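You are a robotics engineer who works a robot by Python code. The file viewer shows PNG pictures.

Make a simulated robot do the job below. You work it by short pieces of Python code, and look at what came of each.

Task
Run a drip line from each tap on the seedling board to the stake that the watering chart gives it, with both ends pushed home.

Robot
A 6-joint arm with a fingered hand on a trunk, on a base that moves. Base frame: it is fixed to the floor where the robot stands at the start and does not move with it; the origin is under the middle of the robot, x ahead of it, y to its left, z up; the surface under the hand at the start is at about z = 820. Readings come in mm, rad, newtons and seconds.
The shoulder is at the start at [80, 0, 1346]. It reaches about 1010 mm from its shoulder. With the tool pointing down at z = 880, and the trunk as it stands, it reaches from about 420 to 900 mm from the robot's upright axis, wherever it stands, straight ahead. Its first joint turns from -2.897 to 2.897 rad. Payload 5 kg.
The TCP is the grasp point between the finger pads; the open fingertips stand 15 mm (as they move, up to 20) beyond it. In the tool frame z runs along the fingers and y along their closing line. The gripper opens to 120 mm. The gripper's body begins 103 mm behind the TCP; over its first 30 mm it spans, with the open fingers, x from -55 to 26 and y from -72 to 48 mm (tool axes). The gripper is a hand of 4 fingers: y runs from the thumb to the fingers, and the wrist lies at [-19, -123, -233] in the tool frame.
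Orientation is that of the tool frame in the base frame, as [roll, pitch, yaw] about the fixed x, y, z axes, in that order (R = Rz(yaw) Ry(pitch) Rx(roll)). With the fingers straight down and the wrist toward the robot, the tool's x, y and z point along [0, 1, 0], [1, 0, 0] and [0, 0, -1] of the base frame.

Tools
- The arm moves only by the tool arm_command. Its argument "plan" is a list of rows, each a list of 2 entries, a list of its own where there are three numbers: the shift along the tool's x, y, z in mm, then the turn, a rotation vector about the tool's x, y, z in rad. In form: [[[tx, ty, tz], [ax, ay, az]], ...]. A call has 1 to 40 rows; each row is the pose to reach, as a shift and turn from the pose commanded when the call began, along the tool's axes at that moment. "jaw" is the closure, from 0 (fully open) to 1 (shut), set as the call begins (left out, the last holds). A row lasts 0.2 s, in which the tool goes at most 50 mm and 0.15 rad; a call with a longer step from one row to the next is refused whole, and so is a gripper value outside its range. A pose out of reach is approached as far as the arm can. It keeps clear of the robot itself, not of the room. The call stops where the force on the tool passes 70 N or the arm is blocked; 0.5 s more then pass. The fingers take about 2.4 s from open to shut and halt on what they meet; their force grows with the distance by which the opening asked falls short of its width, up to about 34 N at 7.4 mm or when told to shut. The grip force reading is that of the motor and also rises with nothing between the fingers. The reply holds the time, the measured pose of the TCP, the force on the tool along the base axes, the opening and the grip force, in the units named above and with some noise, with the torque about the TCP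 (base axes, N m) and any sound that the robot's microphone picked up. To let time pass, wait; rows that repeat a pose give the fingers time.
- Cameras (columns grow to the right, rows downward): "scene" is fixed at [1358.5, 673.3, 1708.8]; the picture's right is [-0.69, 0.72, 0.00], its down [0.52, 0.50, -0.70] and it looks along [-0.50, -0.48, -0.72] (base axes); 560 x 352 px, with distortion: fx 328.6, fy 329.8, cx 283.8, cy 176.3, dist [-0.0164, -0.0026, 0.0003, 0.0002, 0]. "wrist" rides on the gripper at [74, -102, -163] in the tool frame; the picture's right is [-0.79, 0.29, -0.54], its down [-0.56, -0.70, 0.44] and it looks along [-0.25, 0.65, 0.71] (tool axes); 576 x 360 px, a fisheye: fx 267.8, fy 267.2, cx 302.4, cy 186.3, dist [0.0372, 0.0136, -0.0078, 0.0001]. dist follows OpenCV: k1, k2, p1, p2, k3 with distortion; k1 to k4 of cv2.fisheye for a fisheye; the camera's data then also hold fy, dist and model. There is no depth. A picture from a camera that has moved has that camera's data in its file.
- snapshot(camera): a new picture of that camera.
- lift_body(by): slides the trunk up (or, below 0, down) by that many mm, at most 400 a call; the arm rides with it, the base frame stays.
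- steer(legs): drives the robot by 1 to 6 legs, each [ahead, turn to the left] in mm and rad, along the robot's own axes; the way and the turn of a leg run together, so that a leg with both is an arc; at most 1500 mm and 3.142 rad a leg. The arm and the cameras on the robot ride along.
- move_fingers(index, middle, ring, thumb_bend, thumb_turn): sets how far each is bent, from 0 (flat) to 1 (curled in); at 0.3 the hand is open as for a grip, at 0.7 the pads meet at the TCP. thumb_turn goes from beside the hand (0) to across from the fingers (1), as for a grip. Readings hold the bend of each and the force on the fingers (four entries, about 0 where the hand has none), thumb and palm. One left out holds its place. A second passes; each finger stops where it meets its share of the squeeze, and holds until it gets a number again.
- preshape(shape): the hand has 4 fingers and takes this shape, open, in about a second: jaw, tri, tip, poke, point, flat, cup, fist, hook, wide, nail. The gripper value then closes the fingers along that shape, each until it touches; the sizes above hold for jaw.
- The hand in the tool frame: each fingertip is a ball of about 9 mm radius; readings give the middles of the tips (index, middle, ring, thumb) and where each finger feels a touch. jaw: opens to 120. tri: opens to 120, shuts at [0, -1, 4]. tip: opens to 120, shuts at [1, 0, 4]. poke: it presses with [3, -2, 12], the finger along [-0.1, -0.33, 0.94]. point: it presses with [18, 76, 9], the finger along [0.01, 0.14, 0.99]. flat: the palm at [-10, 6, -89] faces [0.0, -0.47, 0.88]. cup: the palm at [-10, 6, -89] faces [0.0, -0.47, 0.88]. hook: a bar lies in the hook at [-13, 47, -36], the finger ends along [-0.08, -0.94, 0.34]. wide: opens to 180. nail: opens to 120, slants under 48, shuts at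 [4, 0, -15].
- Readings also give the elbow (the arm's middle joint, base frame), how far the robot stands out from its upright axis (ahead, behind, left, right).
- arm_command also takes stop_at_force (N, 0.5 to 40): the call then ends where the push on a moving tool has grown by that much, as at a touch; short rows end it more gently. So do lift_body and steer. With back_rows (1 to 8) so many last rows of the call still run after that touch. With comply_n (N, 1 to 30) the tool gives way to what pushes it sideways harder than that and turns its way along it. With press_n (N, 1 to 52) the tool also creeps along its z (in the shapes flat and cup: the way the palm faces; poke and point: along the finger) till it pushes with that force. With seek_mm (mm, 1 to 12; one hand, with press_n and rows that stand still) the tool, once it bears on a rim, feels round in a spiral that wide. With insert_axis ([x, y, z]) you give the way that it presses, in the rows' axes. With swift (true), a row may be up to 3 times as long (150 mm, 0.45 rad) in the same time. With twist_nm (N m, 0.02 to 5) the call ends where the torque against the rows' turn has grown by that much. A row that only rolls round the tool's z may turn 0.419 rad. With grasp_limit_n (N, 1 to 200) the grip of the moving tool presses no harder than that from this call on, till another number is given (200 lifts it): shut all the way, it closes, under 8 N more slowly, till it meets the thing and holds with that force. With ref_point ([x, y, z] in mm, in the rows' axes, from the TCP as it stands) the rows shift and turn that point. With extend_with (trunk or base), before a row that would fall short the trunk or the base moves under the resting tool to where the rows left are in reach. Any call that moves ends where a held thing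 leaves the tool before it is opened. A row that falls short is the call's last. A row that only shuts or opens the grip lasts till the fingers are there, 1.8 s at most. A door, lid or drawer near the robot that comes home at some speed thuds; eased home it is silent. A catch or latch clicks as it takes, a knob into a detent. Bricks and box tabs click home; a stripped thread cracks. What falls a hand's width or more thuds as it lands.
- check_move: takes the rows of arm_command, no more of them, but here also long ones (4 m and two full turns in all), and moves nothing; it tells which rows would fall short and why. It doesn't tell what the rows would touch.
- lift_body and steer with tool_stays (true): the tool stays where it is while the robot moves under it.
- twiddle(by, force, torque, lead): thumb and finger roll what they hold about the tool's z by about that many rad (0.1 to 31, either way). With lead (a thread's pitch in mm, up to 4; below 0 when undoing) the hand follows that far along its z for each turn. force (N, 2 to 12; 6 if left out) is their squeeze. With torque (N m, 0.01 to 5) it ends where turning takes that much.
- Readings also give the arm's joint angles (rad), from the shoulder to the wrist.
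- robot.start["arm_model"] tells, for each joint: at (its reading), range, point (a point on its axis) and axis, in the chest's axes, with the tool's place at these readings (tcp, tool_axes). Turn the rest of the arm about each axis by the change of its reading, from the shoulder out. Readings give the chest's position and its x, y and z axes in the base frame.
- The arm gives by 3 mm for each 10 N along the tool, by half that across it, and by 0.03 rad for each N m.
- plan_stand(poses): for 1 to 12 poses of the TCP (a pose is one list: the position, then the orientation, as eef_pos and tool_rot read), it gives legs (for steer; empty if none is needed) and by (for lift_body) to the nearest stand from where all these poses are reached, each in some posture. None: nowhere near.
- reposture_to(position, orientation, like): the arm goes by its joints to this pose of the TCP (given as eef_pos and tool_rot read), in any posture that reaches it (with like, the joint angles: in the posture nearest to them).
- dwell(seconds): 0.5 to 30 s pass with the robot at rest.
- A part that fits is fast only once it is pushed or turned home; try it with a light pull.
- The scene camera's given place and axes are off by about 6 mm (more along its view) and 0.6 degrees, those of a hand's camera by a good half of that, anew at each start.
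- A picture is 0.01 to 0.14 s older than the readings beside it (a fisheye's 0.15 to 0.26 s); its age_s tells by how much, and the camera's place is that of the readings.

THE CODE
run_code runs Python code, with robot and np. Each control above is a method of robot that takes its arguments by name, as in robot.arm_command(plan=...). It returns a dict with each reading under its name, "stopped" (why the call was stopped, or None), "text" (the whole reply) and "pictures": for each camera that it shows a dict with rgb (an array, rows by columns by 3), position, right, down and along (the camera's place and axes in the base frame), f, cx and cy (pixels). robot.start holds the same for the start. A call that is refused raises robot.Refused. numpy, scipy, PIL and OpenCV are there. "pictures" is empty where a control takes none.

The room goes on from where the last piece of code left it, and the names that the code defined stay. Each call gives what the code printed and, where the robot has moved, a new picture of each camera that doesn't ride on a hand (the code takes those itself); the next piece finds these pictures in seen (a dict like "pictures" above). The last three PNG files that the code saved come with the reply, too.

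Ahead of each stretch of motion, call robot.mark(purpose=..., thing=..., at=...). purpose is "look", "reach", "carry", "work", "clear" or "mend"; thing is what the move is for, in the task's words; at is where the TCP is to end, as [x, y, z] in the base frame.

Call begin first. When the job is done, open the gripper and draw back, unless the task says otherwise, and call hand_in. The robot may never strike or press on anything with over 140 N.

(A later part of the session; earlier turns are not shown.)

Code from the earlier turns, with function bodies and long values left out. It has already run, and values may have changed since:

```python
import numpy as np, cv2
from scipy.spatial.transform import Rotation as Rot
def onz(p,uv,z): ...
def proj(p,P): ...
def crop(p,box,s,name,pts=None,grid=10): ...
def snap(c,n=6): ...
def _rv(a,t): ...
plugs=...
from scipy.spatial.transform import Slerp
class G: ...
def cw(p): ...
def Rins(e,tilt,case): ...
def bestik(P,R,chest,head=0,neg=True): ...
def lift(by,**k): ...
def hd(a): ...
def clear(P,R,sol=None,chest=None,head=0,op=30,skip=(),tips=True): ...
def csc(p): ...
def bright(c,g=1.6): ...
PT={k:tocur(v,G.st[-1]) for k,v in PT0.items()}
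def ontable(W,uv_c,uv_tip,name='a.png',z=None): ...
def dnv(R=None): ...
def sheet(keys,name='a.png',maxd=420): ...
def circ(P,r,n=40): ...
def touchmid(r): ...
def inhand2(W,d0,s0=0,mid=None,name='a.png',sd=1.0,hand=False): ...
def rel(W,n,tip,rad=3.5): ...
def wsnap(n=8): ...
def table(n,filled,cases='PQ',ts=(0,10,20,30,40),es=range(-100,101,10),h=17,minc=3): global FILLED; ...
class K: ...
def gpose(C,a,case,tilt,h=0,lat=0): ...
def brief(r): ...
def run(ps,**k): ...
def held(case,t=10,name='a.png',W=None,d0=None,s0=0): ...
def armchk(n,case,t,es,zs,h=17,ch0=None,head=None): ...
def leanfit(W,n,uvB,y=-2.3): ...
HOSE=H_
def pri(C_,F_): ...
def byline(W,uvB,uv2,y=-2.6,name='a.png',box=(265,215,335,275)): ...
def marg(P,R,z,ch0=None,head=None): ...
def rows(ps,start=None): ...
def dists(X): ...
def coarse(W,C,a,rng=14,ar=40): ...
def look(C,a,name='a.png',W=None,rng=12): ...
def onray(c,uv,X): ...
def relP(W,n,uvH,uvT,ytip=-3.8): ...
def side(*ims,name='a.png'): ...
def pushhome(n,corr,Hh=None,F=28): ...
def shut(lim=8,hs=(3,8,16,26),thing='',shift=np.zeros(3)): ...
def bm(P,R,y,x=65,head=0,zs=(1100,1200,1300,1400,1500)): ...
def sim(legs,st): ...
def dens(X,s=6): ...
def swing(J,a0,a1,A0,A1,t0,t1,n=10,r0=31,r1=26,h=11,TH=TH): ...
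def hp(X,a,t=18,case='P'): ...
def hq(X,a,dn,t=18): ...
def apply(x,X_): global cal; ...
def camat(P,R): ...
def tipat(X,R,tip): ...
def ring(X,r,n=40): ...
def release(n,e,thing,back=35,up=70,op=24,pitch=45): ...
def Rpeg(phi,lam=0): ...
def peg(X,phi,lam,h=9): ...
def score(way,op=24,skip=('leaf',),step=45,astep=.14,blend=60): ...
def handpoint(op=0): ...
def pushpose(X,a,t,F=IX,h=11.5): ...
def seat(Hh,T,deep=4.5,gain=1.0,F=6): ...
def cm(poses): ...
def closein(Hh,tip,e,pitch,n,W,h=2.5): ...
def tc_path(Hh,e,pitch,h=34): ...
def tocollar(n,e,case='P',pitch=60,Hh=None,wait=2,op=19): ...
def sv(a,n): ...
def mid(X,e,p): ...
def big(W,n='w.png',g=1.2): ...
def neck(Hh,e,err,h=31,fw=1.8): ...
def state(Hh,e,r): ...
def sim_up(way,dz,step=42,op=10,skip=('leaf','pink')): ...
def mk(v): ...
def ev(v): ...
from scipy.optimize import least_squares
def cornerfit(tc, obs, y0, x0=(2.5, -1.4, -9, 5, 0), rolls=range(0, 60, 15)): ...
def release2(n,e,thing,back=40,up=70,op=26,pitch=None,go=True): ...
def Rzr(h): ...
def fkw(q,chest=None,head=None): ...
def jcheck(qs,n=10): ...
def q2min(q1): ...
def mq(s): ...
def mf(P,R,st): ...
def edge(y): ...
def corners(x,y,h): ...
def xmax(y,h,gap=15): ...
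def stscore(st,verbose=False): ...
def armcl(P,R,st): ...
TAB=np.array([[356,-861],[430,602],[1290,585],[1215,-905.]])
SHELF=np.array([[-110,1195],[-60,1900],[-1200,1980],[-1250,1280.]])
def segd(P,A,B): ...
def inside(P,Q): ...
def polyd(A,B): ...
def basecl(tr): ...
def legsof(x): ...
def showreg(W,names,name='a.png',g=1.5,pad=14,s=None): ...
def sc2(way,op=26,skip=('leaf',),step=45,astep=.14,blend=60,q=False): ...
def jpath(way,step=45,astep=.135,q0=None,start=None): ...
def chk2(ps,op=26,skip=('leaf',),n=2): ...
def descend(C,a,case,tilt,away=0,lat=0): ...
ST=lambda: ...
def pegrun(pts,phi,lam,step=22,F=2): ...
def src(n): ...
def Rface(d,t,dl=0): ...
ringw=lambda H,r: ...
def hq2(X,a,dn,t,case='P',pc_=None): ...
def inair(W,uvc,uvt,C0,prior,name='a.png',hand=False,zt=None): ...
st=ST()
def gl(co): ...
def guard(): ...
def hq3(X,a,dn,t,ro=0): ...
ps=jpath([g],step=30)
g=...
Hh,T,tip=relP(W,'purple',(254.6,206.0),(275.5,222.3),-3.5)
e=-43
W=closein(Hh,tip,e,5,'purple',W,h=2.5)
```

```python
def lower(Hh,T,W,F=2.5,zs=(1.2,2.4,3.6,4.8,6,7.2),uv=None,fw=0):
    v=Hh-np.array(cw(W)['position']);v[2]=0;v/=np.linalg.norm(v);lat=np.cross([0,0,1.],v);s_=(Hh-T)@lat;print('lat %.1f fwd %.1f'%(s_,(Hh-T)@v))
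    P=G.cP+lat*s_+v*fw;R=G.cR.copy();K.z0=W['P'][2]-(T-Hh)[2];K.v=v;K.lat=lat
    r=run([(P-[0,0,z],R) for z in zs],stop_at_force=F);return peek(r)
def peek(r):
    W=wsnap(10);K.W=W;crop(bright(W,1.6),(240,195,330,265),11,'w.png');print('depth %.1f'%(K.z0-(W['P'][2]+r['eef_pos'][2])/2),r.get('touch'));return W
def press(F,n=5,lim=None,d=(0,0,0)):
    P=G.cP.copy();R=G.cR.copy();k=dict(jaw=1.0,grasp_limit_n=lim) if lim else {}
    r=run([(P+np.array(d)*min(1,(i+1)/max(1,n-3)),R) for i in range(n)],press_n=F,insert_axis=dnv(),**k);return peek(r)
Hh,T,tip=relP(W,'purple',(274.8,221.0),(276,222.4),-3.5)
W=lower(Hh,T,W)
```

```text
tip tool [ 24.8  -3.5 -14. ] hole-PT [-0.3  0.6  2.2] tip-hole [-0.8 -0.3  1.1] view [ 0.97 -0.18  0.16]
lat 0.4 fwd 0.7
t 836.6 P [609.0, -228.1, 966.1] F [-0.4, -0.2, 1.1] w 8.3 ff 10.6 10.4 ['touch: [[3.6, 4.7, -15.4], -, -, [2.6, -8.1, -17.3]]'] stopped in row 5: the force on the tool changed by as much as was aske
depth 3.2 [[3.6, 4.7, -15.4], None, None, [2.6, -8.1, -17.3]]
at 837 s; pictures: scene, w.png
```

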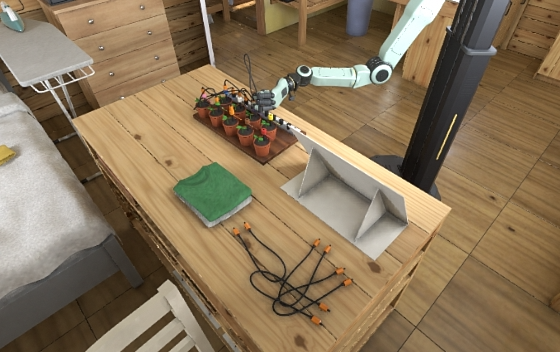

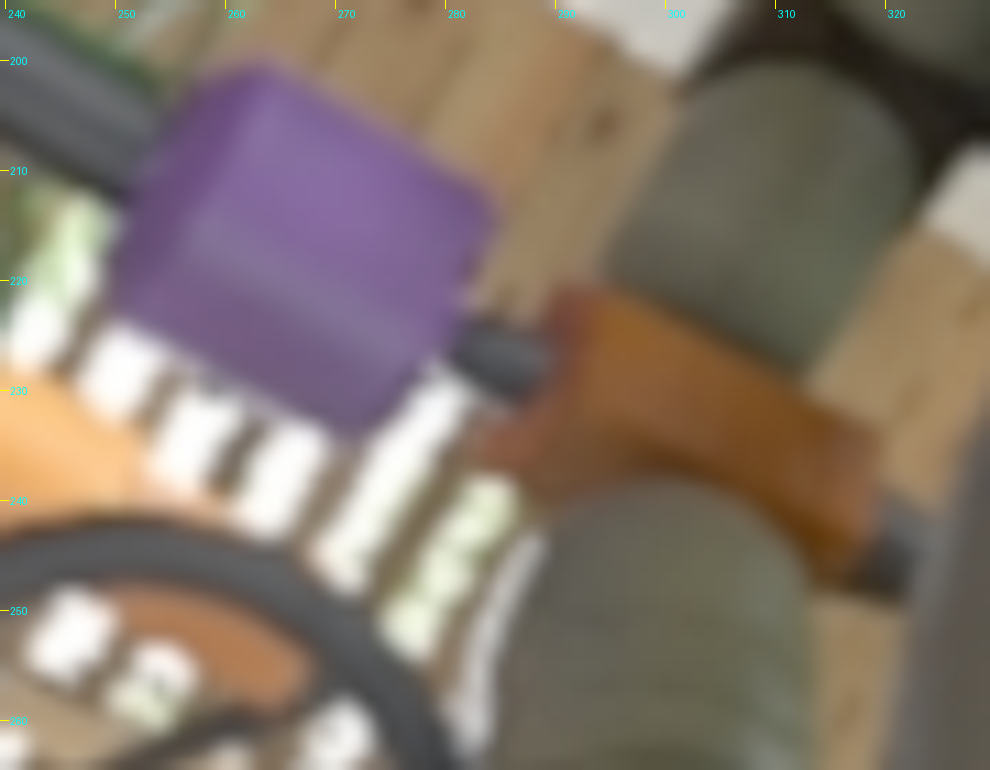

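```python
W=press(7,5,12)
```

```text
t 837.8 P [609.3, -228.5, 964.6] F [1.5, 0.9, 5.7] w 8.2 ff 10.8 9.7 ['mean force: [0.97, 0.85, 4.54]', 'touch: [[4.0, 6.3, -16.0], -, -, [3.2, -7.8, -17.2]]'] 
depth 4.7 [[4.0, 6.3, -16.0], None, None, [3.2, -7.8, -17.2]]
at 838 s; pictures: scene, w.png
```

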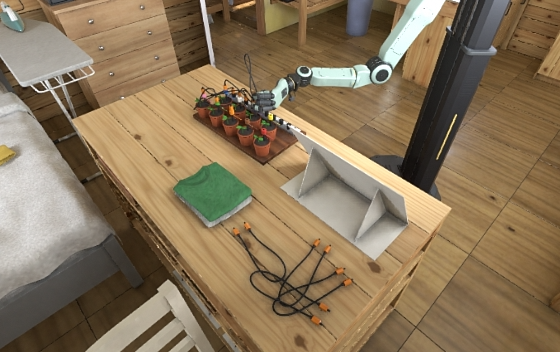

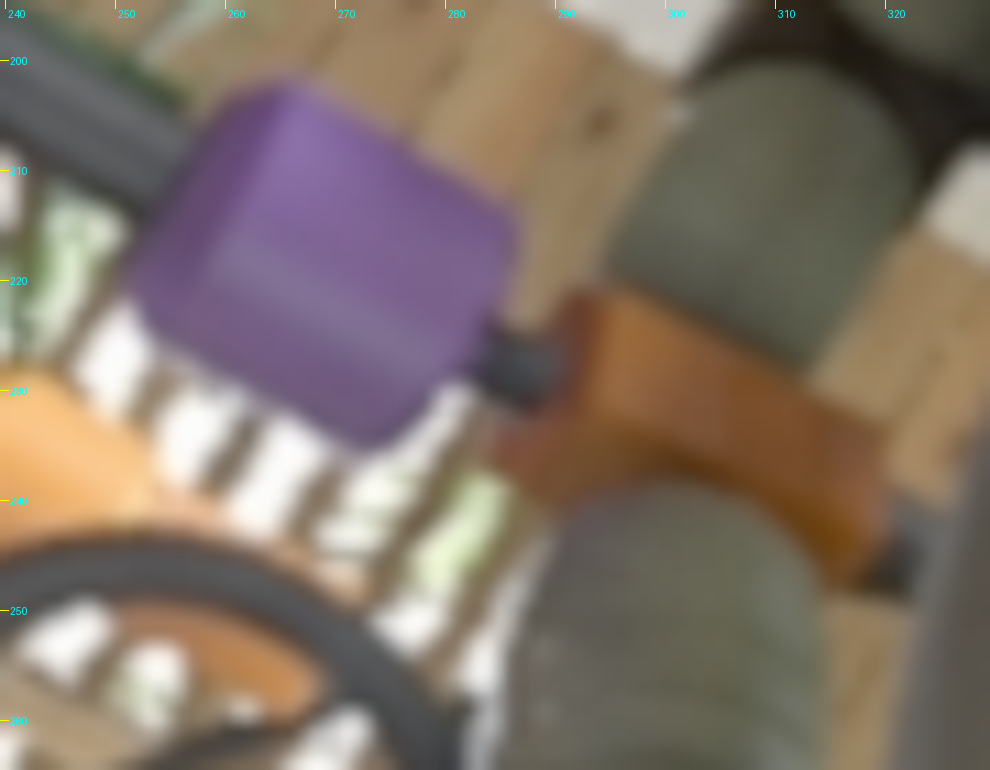

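```python
W=press(12.5,5,16,d=(.6,.5,0))
if G.r['grip_width']>4 and not G.r['stopped']: W=press(20,7,26)
```

```text
t 838.9 P [609.2, -227.7, 962.2] F [0.6, 0.5, 10.3] w 6.8 ff 13.1 14.2 ['mean force: [0.23, 1.03, 10.27]', 'touch: [[3.4, 6.0, -15.1], -, -, [1.5, -8.3, -17.2]]'] 
depth 7.2 [[3.4, 6.0, -15.1], None, None, [1.5, -8.3, -17.2]]
t 840.5 P [609.9, -227.2, 959.3] F [0.4, 3.7, 19.6] w 4.4 ff 22.4 25.0 ['mean force: [-0.03, 2.5, 16.17]', 'touch: [[3.8, 5.8, -14.5], -, -, [-2.4, -6.5, -16.6]]'] 
depth 10.2 [[3.8, 5.8, -14.5], None, None, [-2.4, -6.5, -16.6]]
at 841 s; pictures: scene, w.png
```

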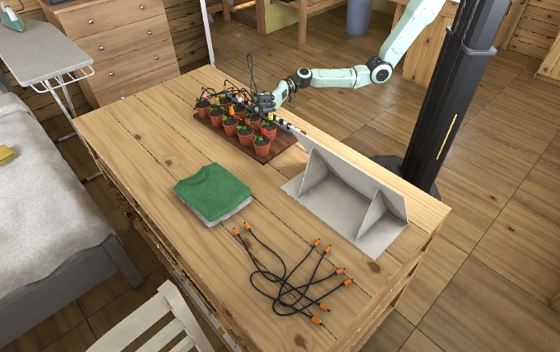

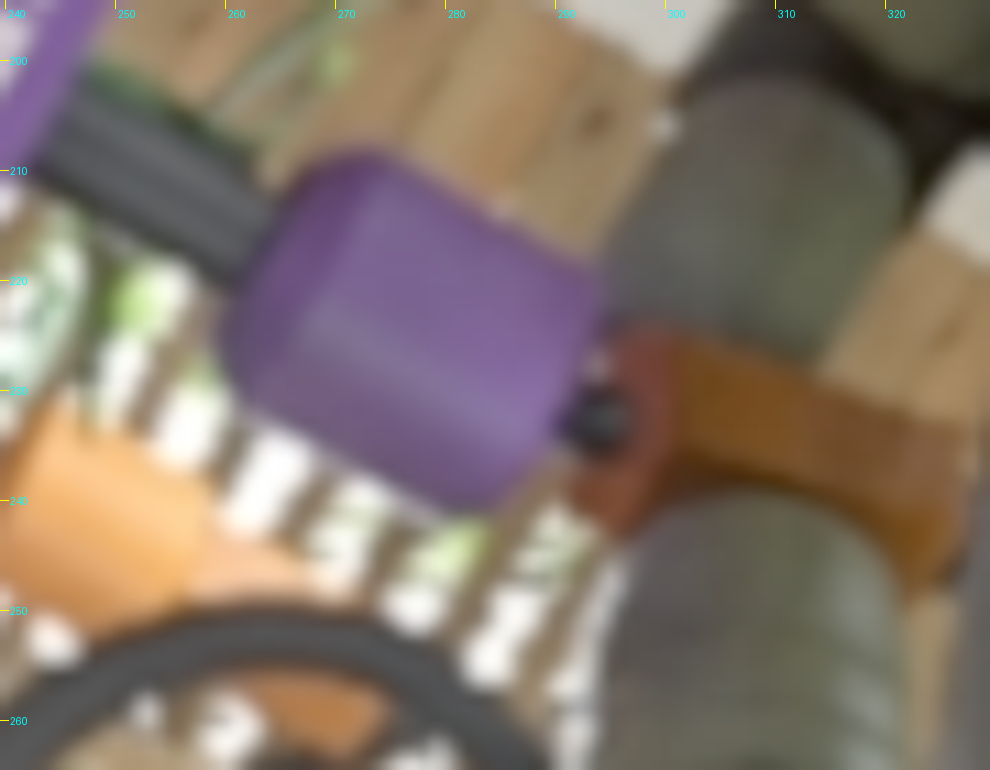

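```python
W=press(7,7,18,d=3.0*hd(e-90))
print(G.r['fingertips'])
```

```text
t 842.1 P [608.4, -226.7, 961.6] F [2.0, 4.0, 8.0] w 3.9 ff 19.9 17.4 ['mean force: [1.78, 4.36, 8.58]', 'touch: [[9.0, 6.9, -14.1], -, -, [0.1, -6.2, -16.7]]'] 
depth 7.8 [[9.0, 6.9, -14.1], None, None, [0.1, -6.2, -16.7]]
[[9.4, 11.5, -13.0], [-10.8, -3.1, -68.7], [-33.1, -5.6, -78.0], [-0.3, -13.2, -18.7]]
at 842 s; pictures: scene, w.png
```

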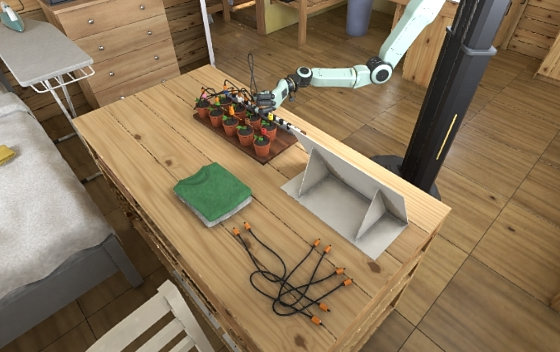

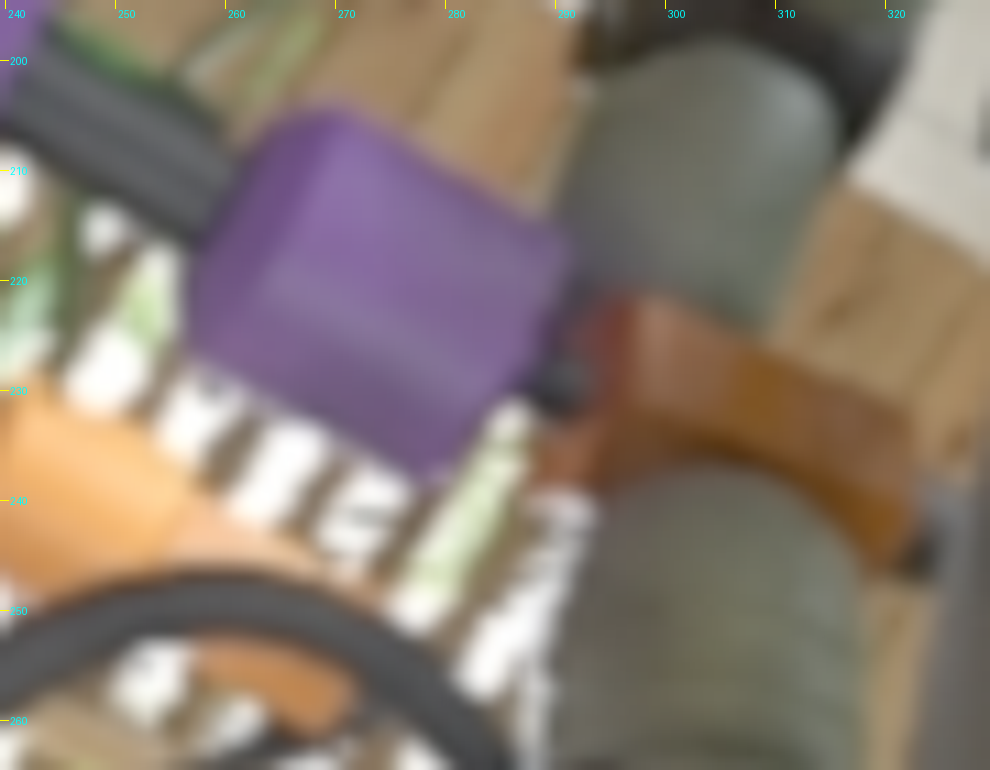

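```python
W=press(3,6,4,d=1.0*hd(e-90))
print(G.r['fingertips'])
```

```text
t 843.8 P [607.3, -230.9, 960.6] F [-0.2, 2.5, 1.5] w 5.2 ff 8.1 6.8 ['mean force: [-0.03, 2.22, 2.63]', 'touch: [[5.4, 5.9, -13.9], -, -, [1.0, -7.7, -15.4]]'] 
depth 8.5 [[5.4, 5.9, -13.9], None, None, [1.0, -7.7, -15.4]]
[[5.8, 11.9, -12.7], [-11.1, -2.9, -66.9], [-32.8, -6.3, -75.2], [1.0, -16.4, -17.0]]
at 844 s; pictures: scene, w.png
```

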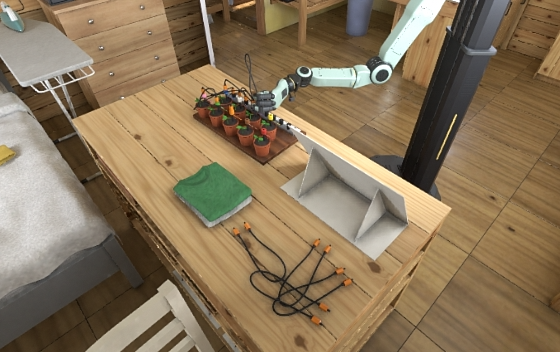

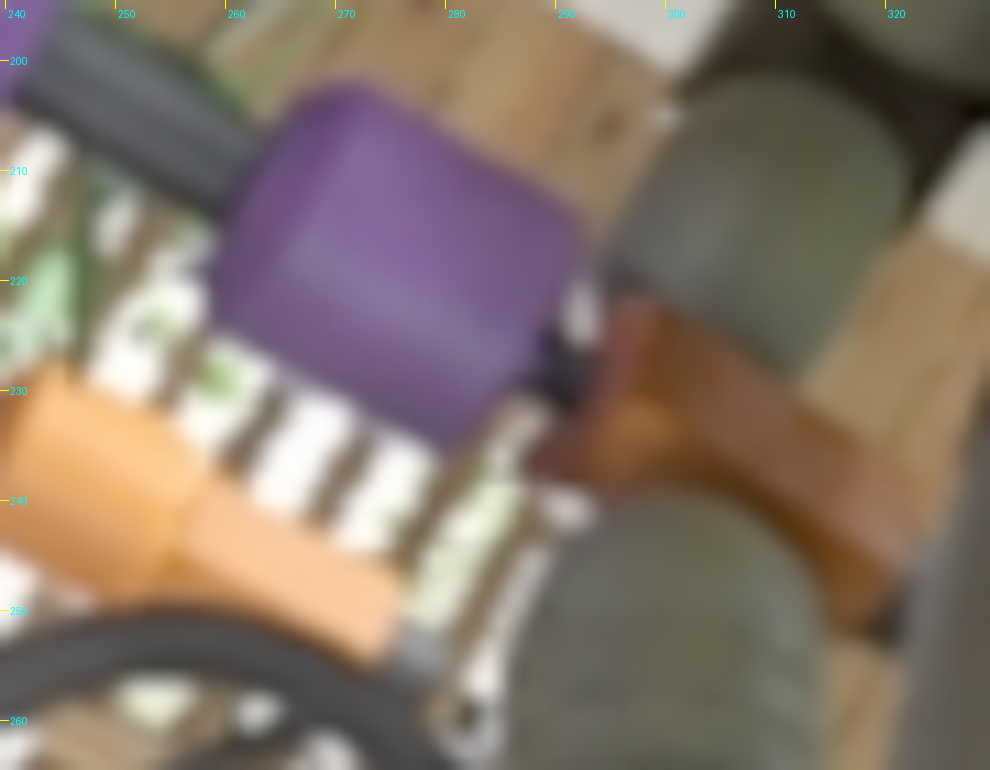

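```python
W=wsnap(16);K.W=W;c=cw(W);Hh=onray(c,(285.6,225.3),PT['purple']);print(Hh-PT['purple'])
Ht=W['R'].T@(Hh-W['P']);print('hole in tool',Ht.round(1),'vertical in tool',(W['R'].T@dnv()*0+W['R'].T@np.array([0,0,-1.])).round(2))
held('P',0,W=W,d0=np.array([1,-.15,0]),s0=3)
T_=np.array([t for t in G.r['touch'] if t]);m_=T_.mean(0);dv=W['R'].T@np.array([0,0,-1.]);o_=m_-Ht;print('pinch off axis',(o_-dv*(o_@dv)).round(1),'height',-(o_@dv))
```

```text
[-0.08  0.77  1.05]
hole in tool [ 17.7  -1.4 -14.1] vertical in tool [1.   0.   0.09]
cost 0.174 C [  4.22  -1.99 -10.2 ] d [ 0.93 -0.35 -0.15] tilt -9.0 yaw -20.5 tip [ 23.19  -9.16 -13.19] pinch along -0.2 off [-0.1  -0.34  0.16]
pinch off axis [-0.1  0.5  0.7] height 14.517936564071976
at 844 s; pictures: a.png
```

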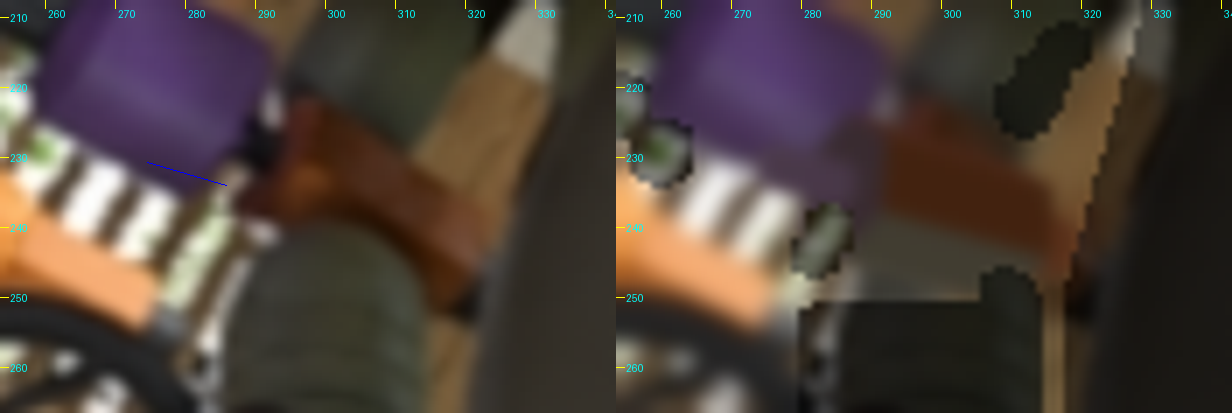

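```python
PCD=np.array([3.8,-1.6,-14.5])
Rn=Rins(e,7,'P')@_rv(np.array([0,0,1.]),np.radians(8));print(Rn[2].round(2))
off=G.cP-W['P']+.3*np.array(G.r['ft_force']);print(off);off=off*[.5,.5,.5]
X1=Hh+[0,0,17.5]+off;X0=G.cP+G.cR@PCD;print(X1-X0);sl=Slerp([0,1],Rot.from_matrix([G.cR,Rn]))
ps=[(G.cP,G.cR)]*2+[(X0+(X1-X0)*u-sl(u).as_matrix()@PCD,sl(u).as_matrix()) for u in(.5,1,1)]
assert chk2(ps,14,('leaf','purple'),3);print(clear(ps[-1][0]-[0,0,9],Rn,None,None,0,10,('purple','leaf'))[:3],mf(ps[-1][0]-[0,0,9],Rn,ST()))
r=run(ps,jaw=1-14/120);W=peek(r);print(G.r['fingertips'],W['R'].T@(Hh+[0,0,17]-W['P']))
```

```text
[-0.98  0.14 -0.12]
[-0.04 -1.08 -0.65]
[-0.46  2.01  4.35]
rows 5 marg 0.20 maxdq 0.06 [(12.9, 'yellow', 'hand', 0), (18.5, 'h_C', 'hand', 0), (39.1, 'labels', 'hand', 0)] ok
[(14.6, 'yellow', 'hand'), (19.2, 'h_C', 'hand'), (33.5, 'labels', 'hand')] 0.17650481488918768
t 845.7 P [605.9, -228.9, 964.3] F [0.4, -0.1, 0.4] w 14.9 ff 0.0 0.2 ['touch: [-, -, -, [3.9, -8.2, -15.6]]'] 
depth 5.0 [None, None, None, [3.9, -8.2, -15.6]]
[[4.4, 16.5, -13.4], [-10.8, -4.2, -55.1], [-32.9, -8.1, -65.3], [3.1, -17.4, -17.0]] [  4.34  -1.4  -14.1 ]
at 846 s; pictures: scene, w.png
```

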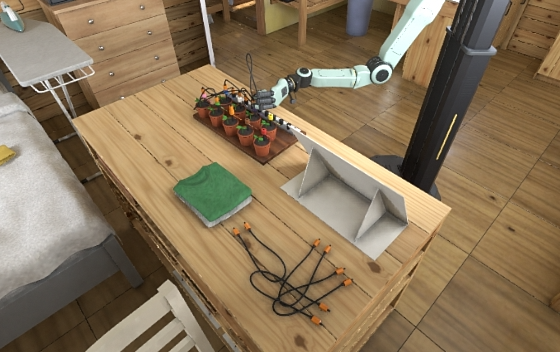

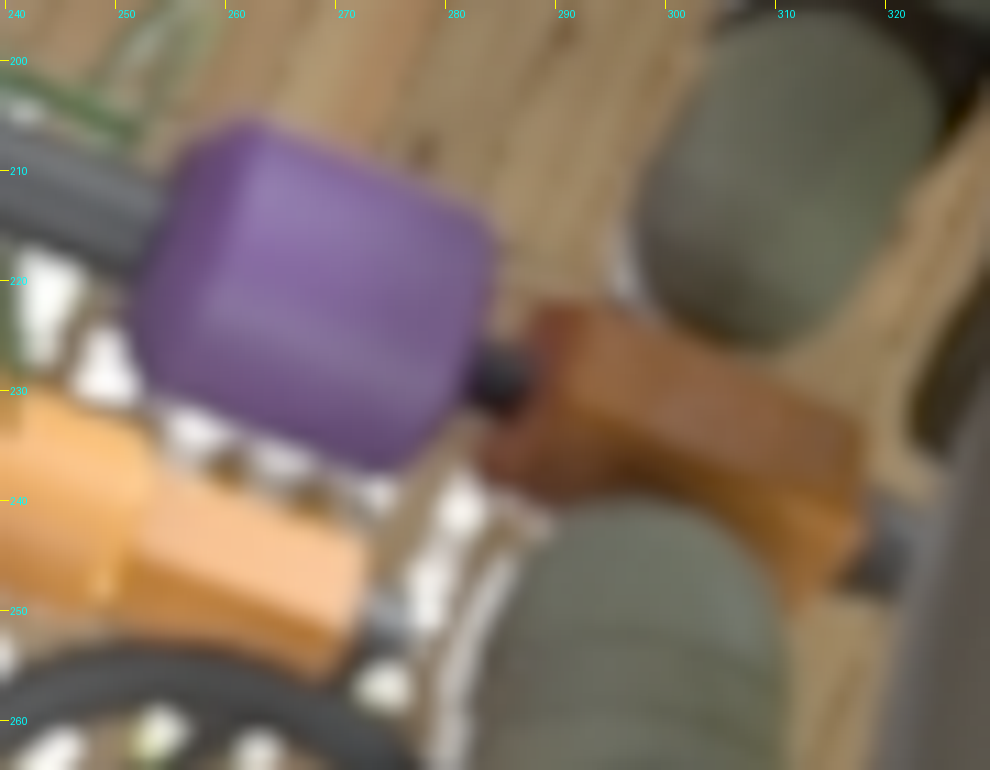

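```python
r=run([(G.cP,G.cR)]*3,jaw=1.0,grasp_limit_n=15);print(r['touch'],r['fingertips'])
W=press(12.5,6);print(G.r['fingertips'])
```

```text
t 847.4 P [606.0, -229.3, 964.8] F [0.0, -0.7, 0.7] w 8.5 ff 12.8 12.7 ['mean force: [-0.17, 0.09, 0.48]', 'touch: [[3.8, 6.8, -15.2], -, -, [4.6, -6.6, -14.9]]'] 
[[3.8, 6.8, -15.2], None, None, [4.6, -6.6, -14.9]] [[4.7, 12.3, -15.2], [-11.2, -4.6, -66.0], [-32.8, -6.5, -74.2], [3.9, -13.5, -16.6]]
t 848.8 P [607.2, -228.6, 960.0] F [0.4, 1.0, 10.1] w 7.9 ff 12.9 13.3 ['mean force: [0.36, 0.41, 7.97]', 'touch: [[4.2, 6.0, -15.6], -, -, [2.0, -6.4, -16.6]]'] 
depth 9.0 [[4.2, 6.0, -15.6], None, None, [2.0, -6.4, -16.6]]
[[4.7, 12.3, -15.2], [-11.3, -2.8, -70.0], [-33.5, -5.0, -78.6], [-0.1, -13.8, -16.6]]
at 849 s; pictures: scene, w.png
```

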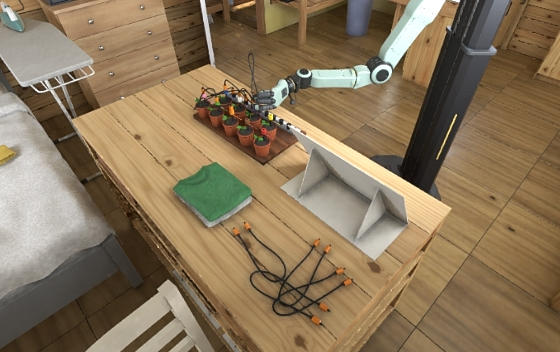

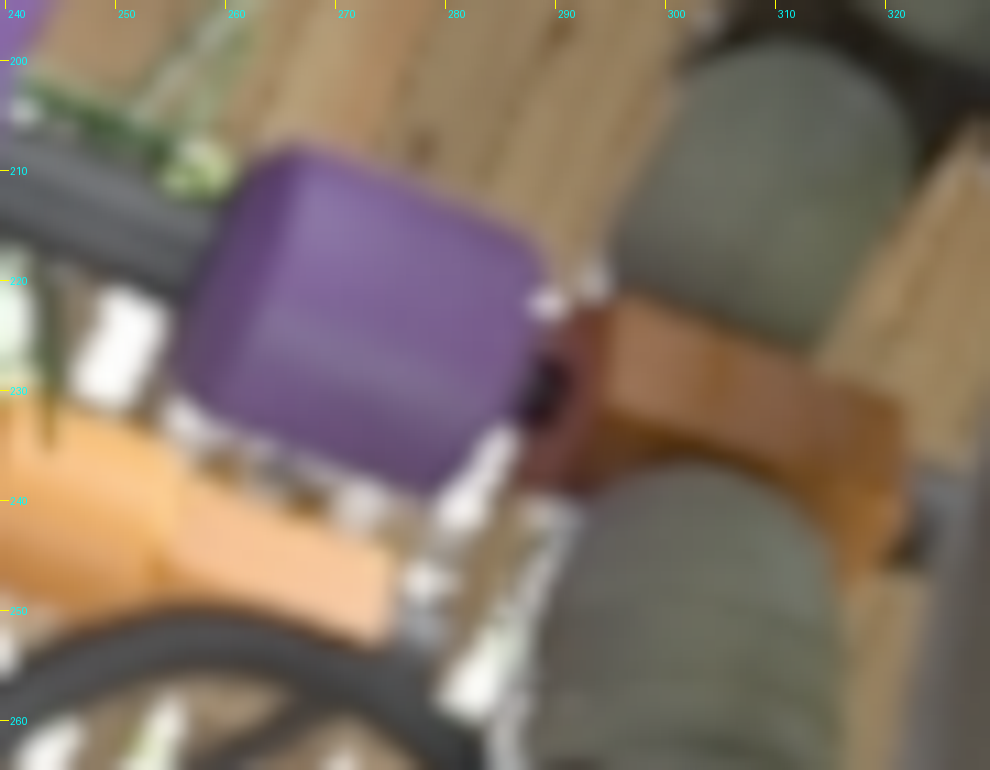

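```python
W=press(19,7,20,d=1.6*hd(e-80));print(G.r['fingertips'])
```

```text
t 850.5 P [604.3, -230.4, 951.9] F [0.4, 2.1, 17.1] w 6.8 ff 18.2 17.2 ['mean force: [-0.65, 2.5, 16.4]', 'touch: [[4.5, 7.5, -15.8], -, -, [-1.2, -5.1, -17.2]]', 'heard: snap'] 
depth 17.3 [[4.5, 7.5, -15.8], None, None, [-1.2, -5.1, -17.2]]
[[5.4, 12.7, -14.6], [-11.3, -2.8, -70.0], [-33.5, -5.0, -78.6], [-2.1, -12.2, -18.1]]
at 850 s; pictures: scene, w.png
```

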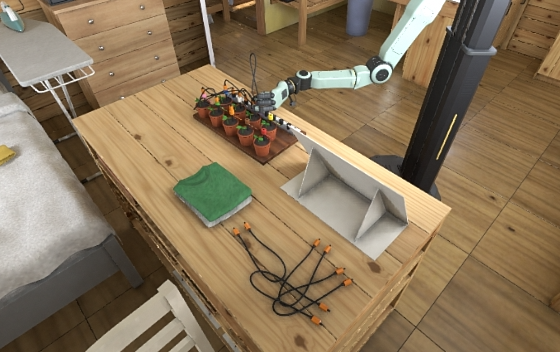

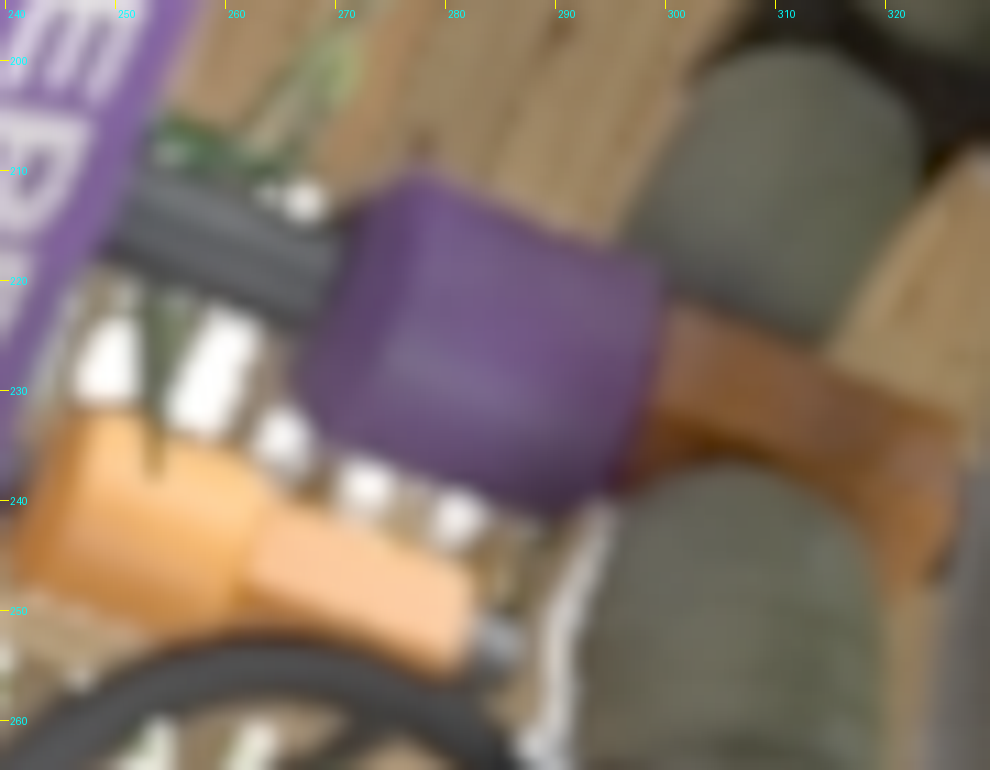

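```python
r=release2('purple',e,"plug in the purple stake",back=90,up=75,op=26,pitch=15)
S=snap('scene',24);crop(S,(225,210,365,335),10,'s.png');crop(S,(185,40,335,170),8,'a.png')
print(G.r['stands out'],G.r['robot x, y, heading'],TAB,SHELF)
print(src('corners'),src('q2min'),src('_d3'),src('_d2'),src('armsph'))
```

```text
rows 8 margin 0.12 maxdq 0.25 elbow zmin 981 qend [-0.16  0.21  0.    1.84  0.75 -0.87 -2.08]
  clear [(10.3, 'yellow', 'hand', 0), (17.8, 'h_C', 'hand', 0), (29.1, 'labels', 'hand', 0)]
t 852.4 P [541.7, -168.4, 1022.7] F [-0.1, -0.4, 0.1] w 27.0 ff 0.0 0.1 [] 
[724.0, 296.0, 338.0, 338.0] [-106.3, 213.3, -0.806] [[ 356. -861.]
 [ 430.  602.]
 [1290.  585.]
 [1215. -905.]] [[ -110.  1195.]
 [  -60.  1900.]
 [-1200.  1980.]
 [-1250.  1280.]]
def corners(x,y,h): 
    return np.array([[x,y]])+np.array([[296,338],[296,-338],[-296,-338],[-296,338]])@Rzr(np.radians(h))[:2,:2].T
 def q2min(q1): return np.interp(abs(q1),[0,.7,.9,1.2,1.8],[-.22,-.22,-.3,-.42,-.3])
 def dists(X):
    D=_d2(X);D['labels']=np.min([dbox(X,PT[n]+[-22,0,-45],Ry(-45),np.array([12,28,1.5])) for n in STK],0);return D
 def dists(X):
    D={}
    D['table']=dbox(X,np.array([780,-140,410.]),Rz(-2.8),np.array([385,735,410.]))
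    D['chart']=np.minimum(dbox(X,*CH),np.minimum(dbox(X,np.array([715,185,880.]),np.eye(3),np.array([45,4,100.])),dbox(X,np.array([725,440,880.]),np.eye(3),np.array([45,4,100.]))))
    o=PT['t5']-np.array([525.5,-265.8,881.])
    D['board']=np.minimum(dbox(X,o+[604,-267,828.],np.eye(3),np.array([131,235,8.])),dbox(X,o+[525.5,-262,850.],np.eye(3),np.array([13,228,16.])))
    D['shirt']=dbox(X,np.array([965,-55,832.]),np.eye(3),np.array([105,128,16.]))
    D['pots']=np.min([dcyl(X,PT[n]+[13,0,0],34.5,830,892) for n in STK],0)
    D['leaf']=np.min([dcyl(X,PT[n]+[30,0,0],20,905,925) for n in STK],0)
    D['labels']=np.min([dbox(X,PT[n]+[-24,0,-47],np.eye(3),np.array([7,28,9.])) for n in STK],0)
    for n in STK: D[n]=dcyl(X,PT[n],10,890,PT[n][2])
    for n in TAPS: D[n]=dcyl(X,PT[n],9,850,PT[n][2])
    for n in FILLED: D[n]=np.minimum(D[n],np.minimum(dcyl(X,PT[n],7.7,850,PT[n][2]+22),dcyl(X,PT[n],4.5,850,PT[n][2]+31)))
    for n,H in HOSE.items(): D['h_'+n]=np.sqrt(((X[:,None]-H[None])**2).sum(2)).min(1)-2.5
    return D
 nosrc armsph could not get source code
at 852 s; pictures: scene, s.png, a.png
```

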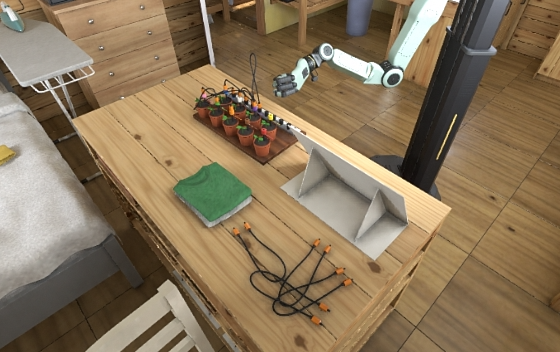

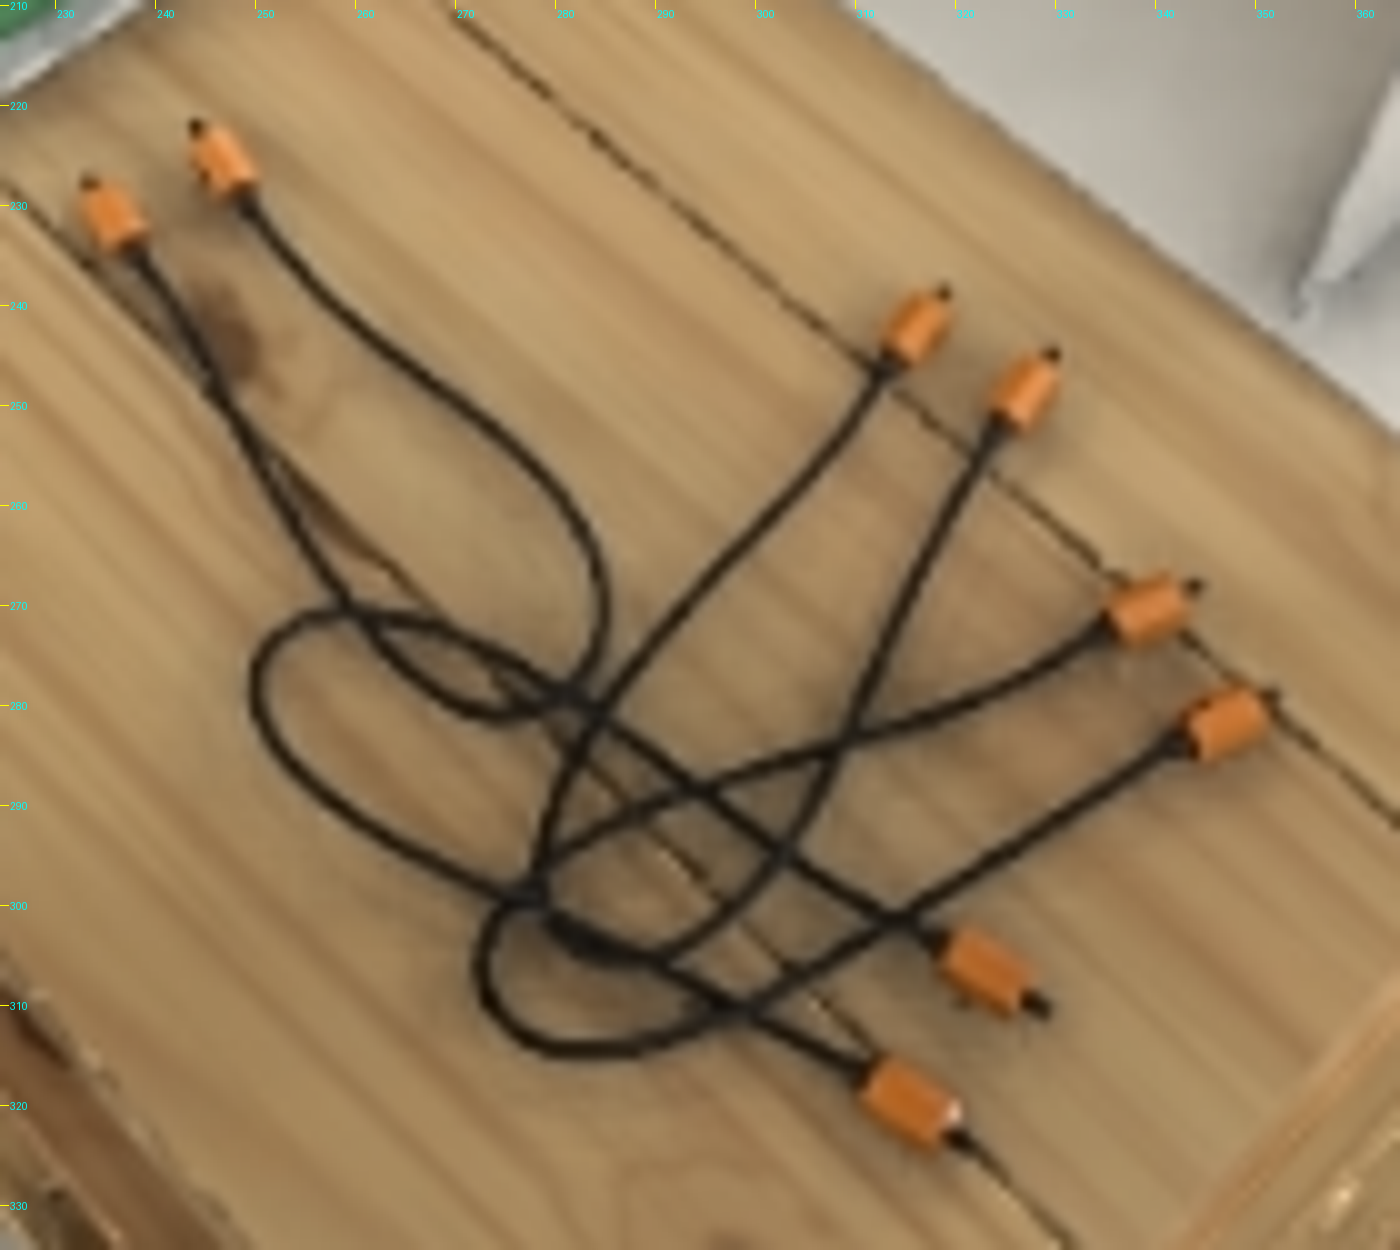

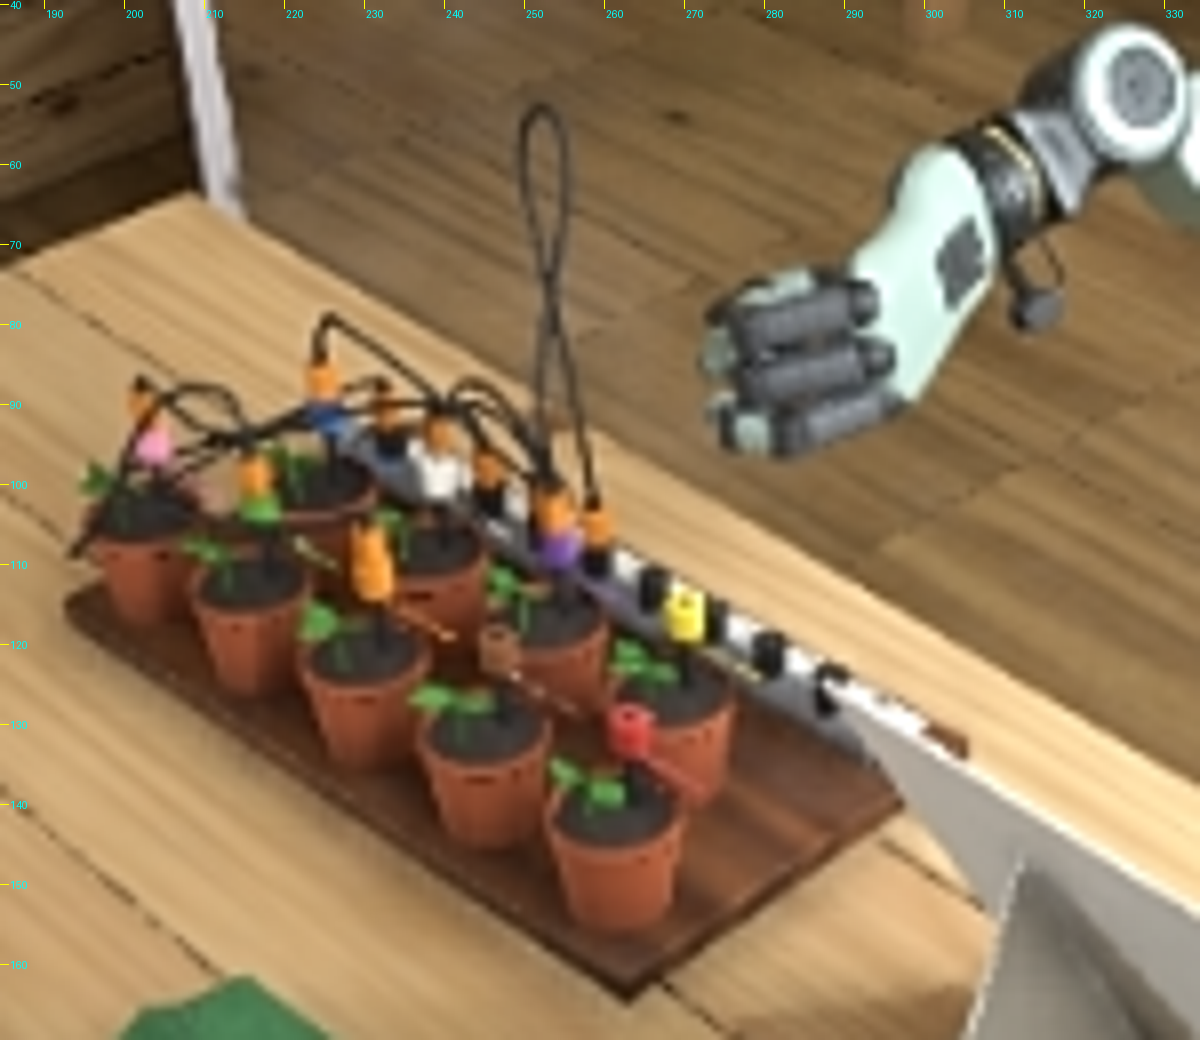

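```python
guard();sc=csc(S)
UV=dict(F1=((235.7,231),(233,227.2)),F2=((246.7,225.7),(243.8,221.7)),G1=((316.2,242.2),(319,238.3)),G2=((327,248.7),(329.8,244.5)),H1=((339.3,270.4),(344.5,267.8)),H2=((347,281.7),(352,278.8)),I1=((323.2,306.5),(329.3,310.7)),I2=((315.3,319.7),(321.7,324)))
PLG={}
for n,(u,t) in UV.items():
    C_=onz(sc,u,828);d_=onz(sc,t,828)-C_;PLG[n]=(C_,np.degrees(np.arctan2(d_[1],d_[0]))%360);print(n,C_.round(),round(PLG[n][1]))
def ev(g,s4,op=26):
    ch=np.array([s4[0],s4[1],s4[3]],float);h=np.radians(s4[2]);s=bestik(*g,ch,h)
    if s is None: return -1,-99
    cl=[x for x in clear(*g,s,ch,h,op) if not(x[1]=='table' and x[2]=='hand')]
    return round(float(mq(s)),2),cl[0][0]
for z in(1200,1280,1360,1440):
  s4=(270,925,-50,z);print('z',z)
  for n in('G1','G2','H1','H2','I1','I2'):
    C_,a_=PLG[n];o=[]
    for case in'PQ':
      for t in(-15,0,15,30):
        m,cl=ev(gpose(C_,a_,case,t),s4)
        if m>0.03 and cl>5:o.append((case,t,m,cl))
    print('  ',n,o)
```

```text
F1 [1020.  128.  828.] 258
F2 [981. 138. 828.] 257
G1 [875. 347. 828.] 188
G2 [871. 387. 828.] 189
H1 [905. 459. 828.] 160
H2 [919. 496. 828.] 162
I1 [1022.  491.  828.] 96
I2 [1064.  497.  828.] 98
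z 1200
   G1 [('Q', 15, 0.48, 9.2)]
   G2 [('Q', 0, 0.44, 6.1), ('Q', 15, 0.39, 35.3), ('Q', 30, 0.39, 57.3)]
   H1 [('Q', -15, 0.31, 44.5), ('Q', 0, 0.2, 64.3), ('Q', 15, 0.21, 81.2)]
   H2 [('Q', -15, 0.29, 70.4), ('Q', 0, 0.18, 86.4), ('Q', 15, 0.16, 98.3)]
   I1 [('P', -15, 0.75, 40.2)]
   I2 [('P', -15, 0.47, 50.1)]
z 1280
   G1 []
   G2 [('Q', 15, 0.55, 27.5)]
   H1 [('Q', -15, 0.47, 44.5), ('Q', 0, 0.36, 64.3)]
   H2 [('Q', -15, 0.45, 70.4), ('Q', 0, 0.33, 86.4)]
   I1 [('P', -15, 0.58, 31.4)]
   I2 [('P', -15, 0.15, 41.4)]
z 1360
   G1 []
   G2 [('Q', 15, 0.37, 19.9)]
   H1 [('Q', -15, 0.65, 44.5), ('Q', 0, 0.37, 64.3)]
   H2 [('Q', -15, 0.63, 70.4), ('Q', 0, 0.45, 86.4)]
   I1 [('P', -15, 0.22, 24.4)]
   I2 []
z 1440
   G1 []
   G2 []
   H1 [('Q', -15, 0.41, 44.5)]
   H2 [('Q', -15, 0.48, 70.4)]
   I1 []
   I2 []
at 852 s; pictures: none, as the robot has not moved
```

```python
import linecache,re
ks=sorted([k for k in linecache.cache if k.startswith('code')],key=lambda k:int(k[4:]));print(len(ks),ks[:3],ks[-1])
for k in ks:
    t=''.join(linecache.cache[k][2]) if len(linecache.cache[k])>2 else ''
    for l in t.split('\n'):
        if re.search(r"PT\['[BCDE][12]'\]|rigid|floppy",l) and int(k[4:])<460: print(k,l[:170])
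print(plugs)
```

```text
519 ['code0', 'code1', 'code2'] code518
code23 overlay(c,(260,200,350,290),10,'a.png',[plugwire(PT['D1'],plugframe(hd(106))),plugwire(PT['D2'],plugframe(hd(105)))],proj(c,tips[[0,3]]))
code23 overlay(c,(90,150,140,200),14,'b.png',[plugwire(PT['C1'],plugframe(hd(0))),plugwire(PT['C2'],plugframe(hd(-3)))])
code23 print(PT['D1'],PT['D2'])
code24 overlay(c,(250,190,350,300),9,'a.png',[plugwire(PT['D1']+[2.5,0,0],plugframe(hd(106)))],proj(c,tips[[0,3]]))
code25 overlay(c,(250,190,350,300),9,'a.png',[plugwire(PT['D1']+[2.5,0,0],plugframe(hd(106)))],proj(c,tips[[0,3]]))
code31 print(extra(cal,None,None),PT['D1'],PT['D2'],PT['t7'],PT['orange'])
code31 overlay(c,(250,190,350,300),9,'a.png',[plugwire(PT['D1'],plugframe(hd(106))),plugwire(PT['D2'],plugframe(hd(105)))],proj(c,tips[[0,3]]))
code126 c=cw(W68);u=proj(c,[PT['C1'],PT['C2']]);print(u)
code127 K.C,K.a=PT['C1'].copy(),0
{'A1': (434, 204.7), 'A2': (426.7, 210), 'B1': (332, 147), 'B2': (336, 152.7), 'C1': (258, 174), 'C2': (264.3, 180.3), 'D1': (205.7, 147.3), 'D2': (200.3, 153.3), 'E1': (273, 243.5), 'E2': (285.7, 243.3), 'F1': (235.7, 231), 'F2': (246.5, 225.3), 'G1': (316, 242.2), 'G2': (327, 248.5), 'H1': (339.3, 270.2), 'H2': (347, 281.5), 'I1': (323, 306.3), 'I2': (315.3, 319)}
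at 852 s; pictures: none, as the robot has not moved
```

```python
FEET=np.array([[638,1152.],[724,859],[1019,943]])
def bpoly(x,y,h):
    a=np.radians(np.arange(0,360,15));r=np.array([np.cos(a)*305,np.sin(a)*340]).T
    r=np.sign(r)*np.array([305,340.])*np.abs(np.c_[np.cos(a),np.sin(a)])**.85
    return np.array([x,y])+r@Rzr(h)[:2,:2].T
def drivechk(legs,s0=None,P=None,R=None):
    s0=s0 or G.r['robot x, y, heading'];tr=sim(legs,s0);P=G.P if P is None else P;R=G.R if R is None else R
    b=[round(min(polyd(bpoly(*t),O) for t in tr)) for O in(TAB,SHELF)]+[round(min(np.linalg.norm(bpoly(*t)[:,None]-FEET[None],axis=2).min() for t in tr))]
    best=[]
    for x,y,h in tr:
        Rr=Rzr(h-s0[2]);Pn=Rr@(P-[s0[0],s0[1],0])+[x,y,0];best.append(clear(Pn,Rr@R,op=26,tips=False)[0]+(Pn.round().tolist(),))
    print('end',tr[-1][:2].round(),round(np.degrees(tr[-1][2])),'base',b,'hand',min(best),best[-1][3]);return tr
HOSE['A']=dens(np.array([[525,-268,912],[500,-285,980],[480,-300,1060],[510,-280,1125],[570,-240,1090],[595,-221,975.]])) 
s0=G.r['robot x, y, heading']
def mklegs(x): return [[-180,x[0]],[x[1],0],[0,-.12-s0[2]-x[0]],[x[2],0]]
sol=least_squares(lambda x:np.r_[sim(mklegs(x),s0)[-1][:2]-[275,930],(x[2]-150)*1],[-1.2,-600,150]);legs=np.round(mklegs(sol.x),3).tolist();print(legs)
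tr=drivechk(legs);print(tr[9::10].round(2))
for z in(1180,1220,1260):
  s4=(275,930,-7,z);print(z,[(n,case,t,ev(gpose(PLG[n][0],PLG[n][1],case,t),s4)) for n,case,t in(('G2','Q',15),('H2','Q',0),('I2','P',-15))],[(a_,ev(gpose(np.array([450,450]),a_,'Q',0),s4)[0]) for a_ in(120,135,150,165)])
```

```text
[[-180.0, -1.195], [-624.421, 0.0], [0.0, 1.881], [150.0, 0.0]]
end [275. 930.] -7 base [20, -1, 99] hand (-9.1, 'chart', 'hand', [747.0, 524.0, 1023.0]) [1018.0, 1045.0, 1023.0]
[[-134.54  380.51   -2.  ]
 [ 125.88  948.04   -2.  ]
 [ 125.88  948.04   -0.12]
 [ 274.8   930.08   -0.12]]
1180 [('G2', 'Q', 15, (0.42, 47.9)), ('H2', 'Q', 0, (0.18, 86.4)), ('I2', 'P', -15, (0.49, 67.0))] [(120, -0.18), (135, -0.08), (150, 0.0), (165, 0.07)]
1220 [('G2', 'Q', 15, (0.49, 44.3)), ('H2', 'Q', 0, (0.25, 86.4)), ('I2', 'P', -15, (0.4, 62.5))] [(120, -0.11), (135, 0.01), (150, 0.11), (165, 0.19)]
1260 [('G2', 'Q', 15, (0.57, 40.8)), ('H2', 'Q', 0, (0.33, 86.4)), ('I2', 'P', -15, (0.24, 57.6))] [(120, -0.03), (135, 0.1), (150, 0.22), (165, 0.31)]
at 852 s; pictures: none, as the robot has not moved
```

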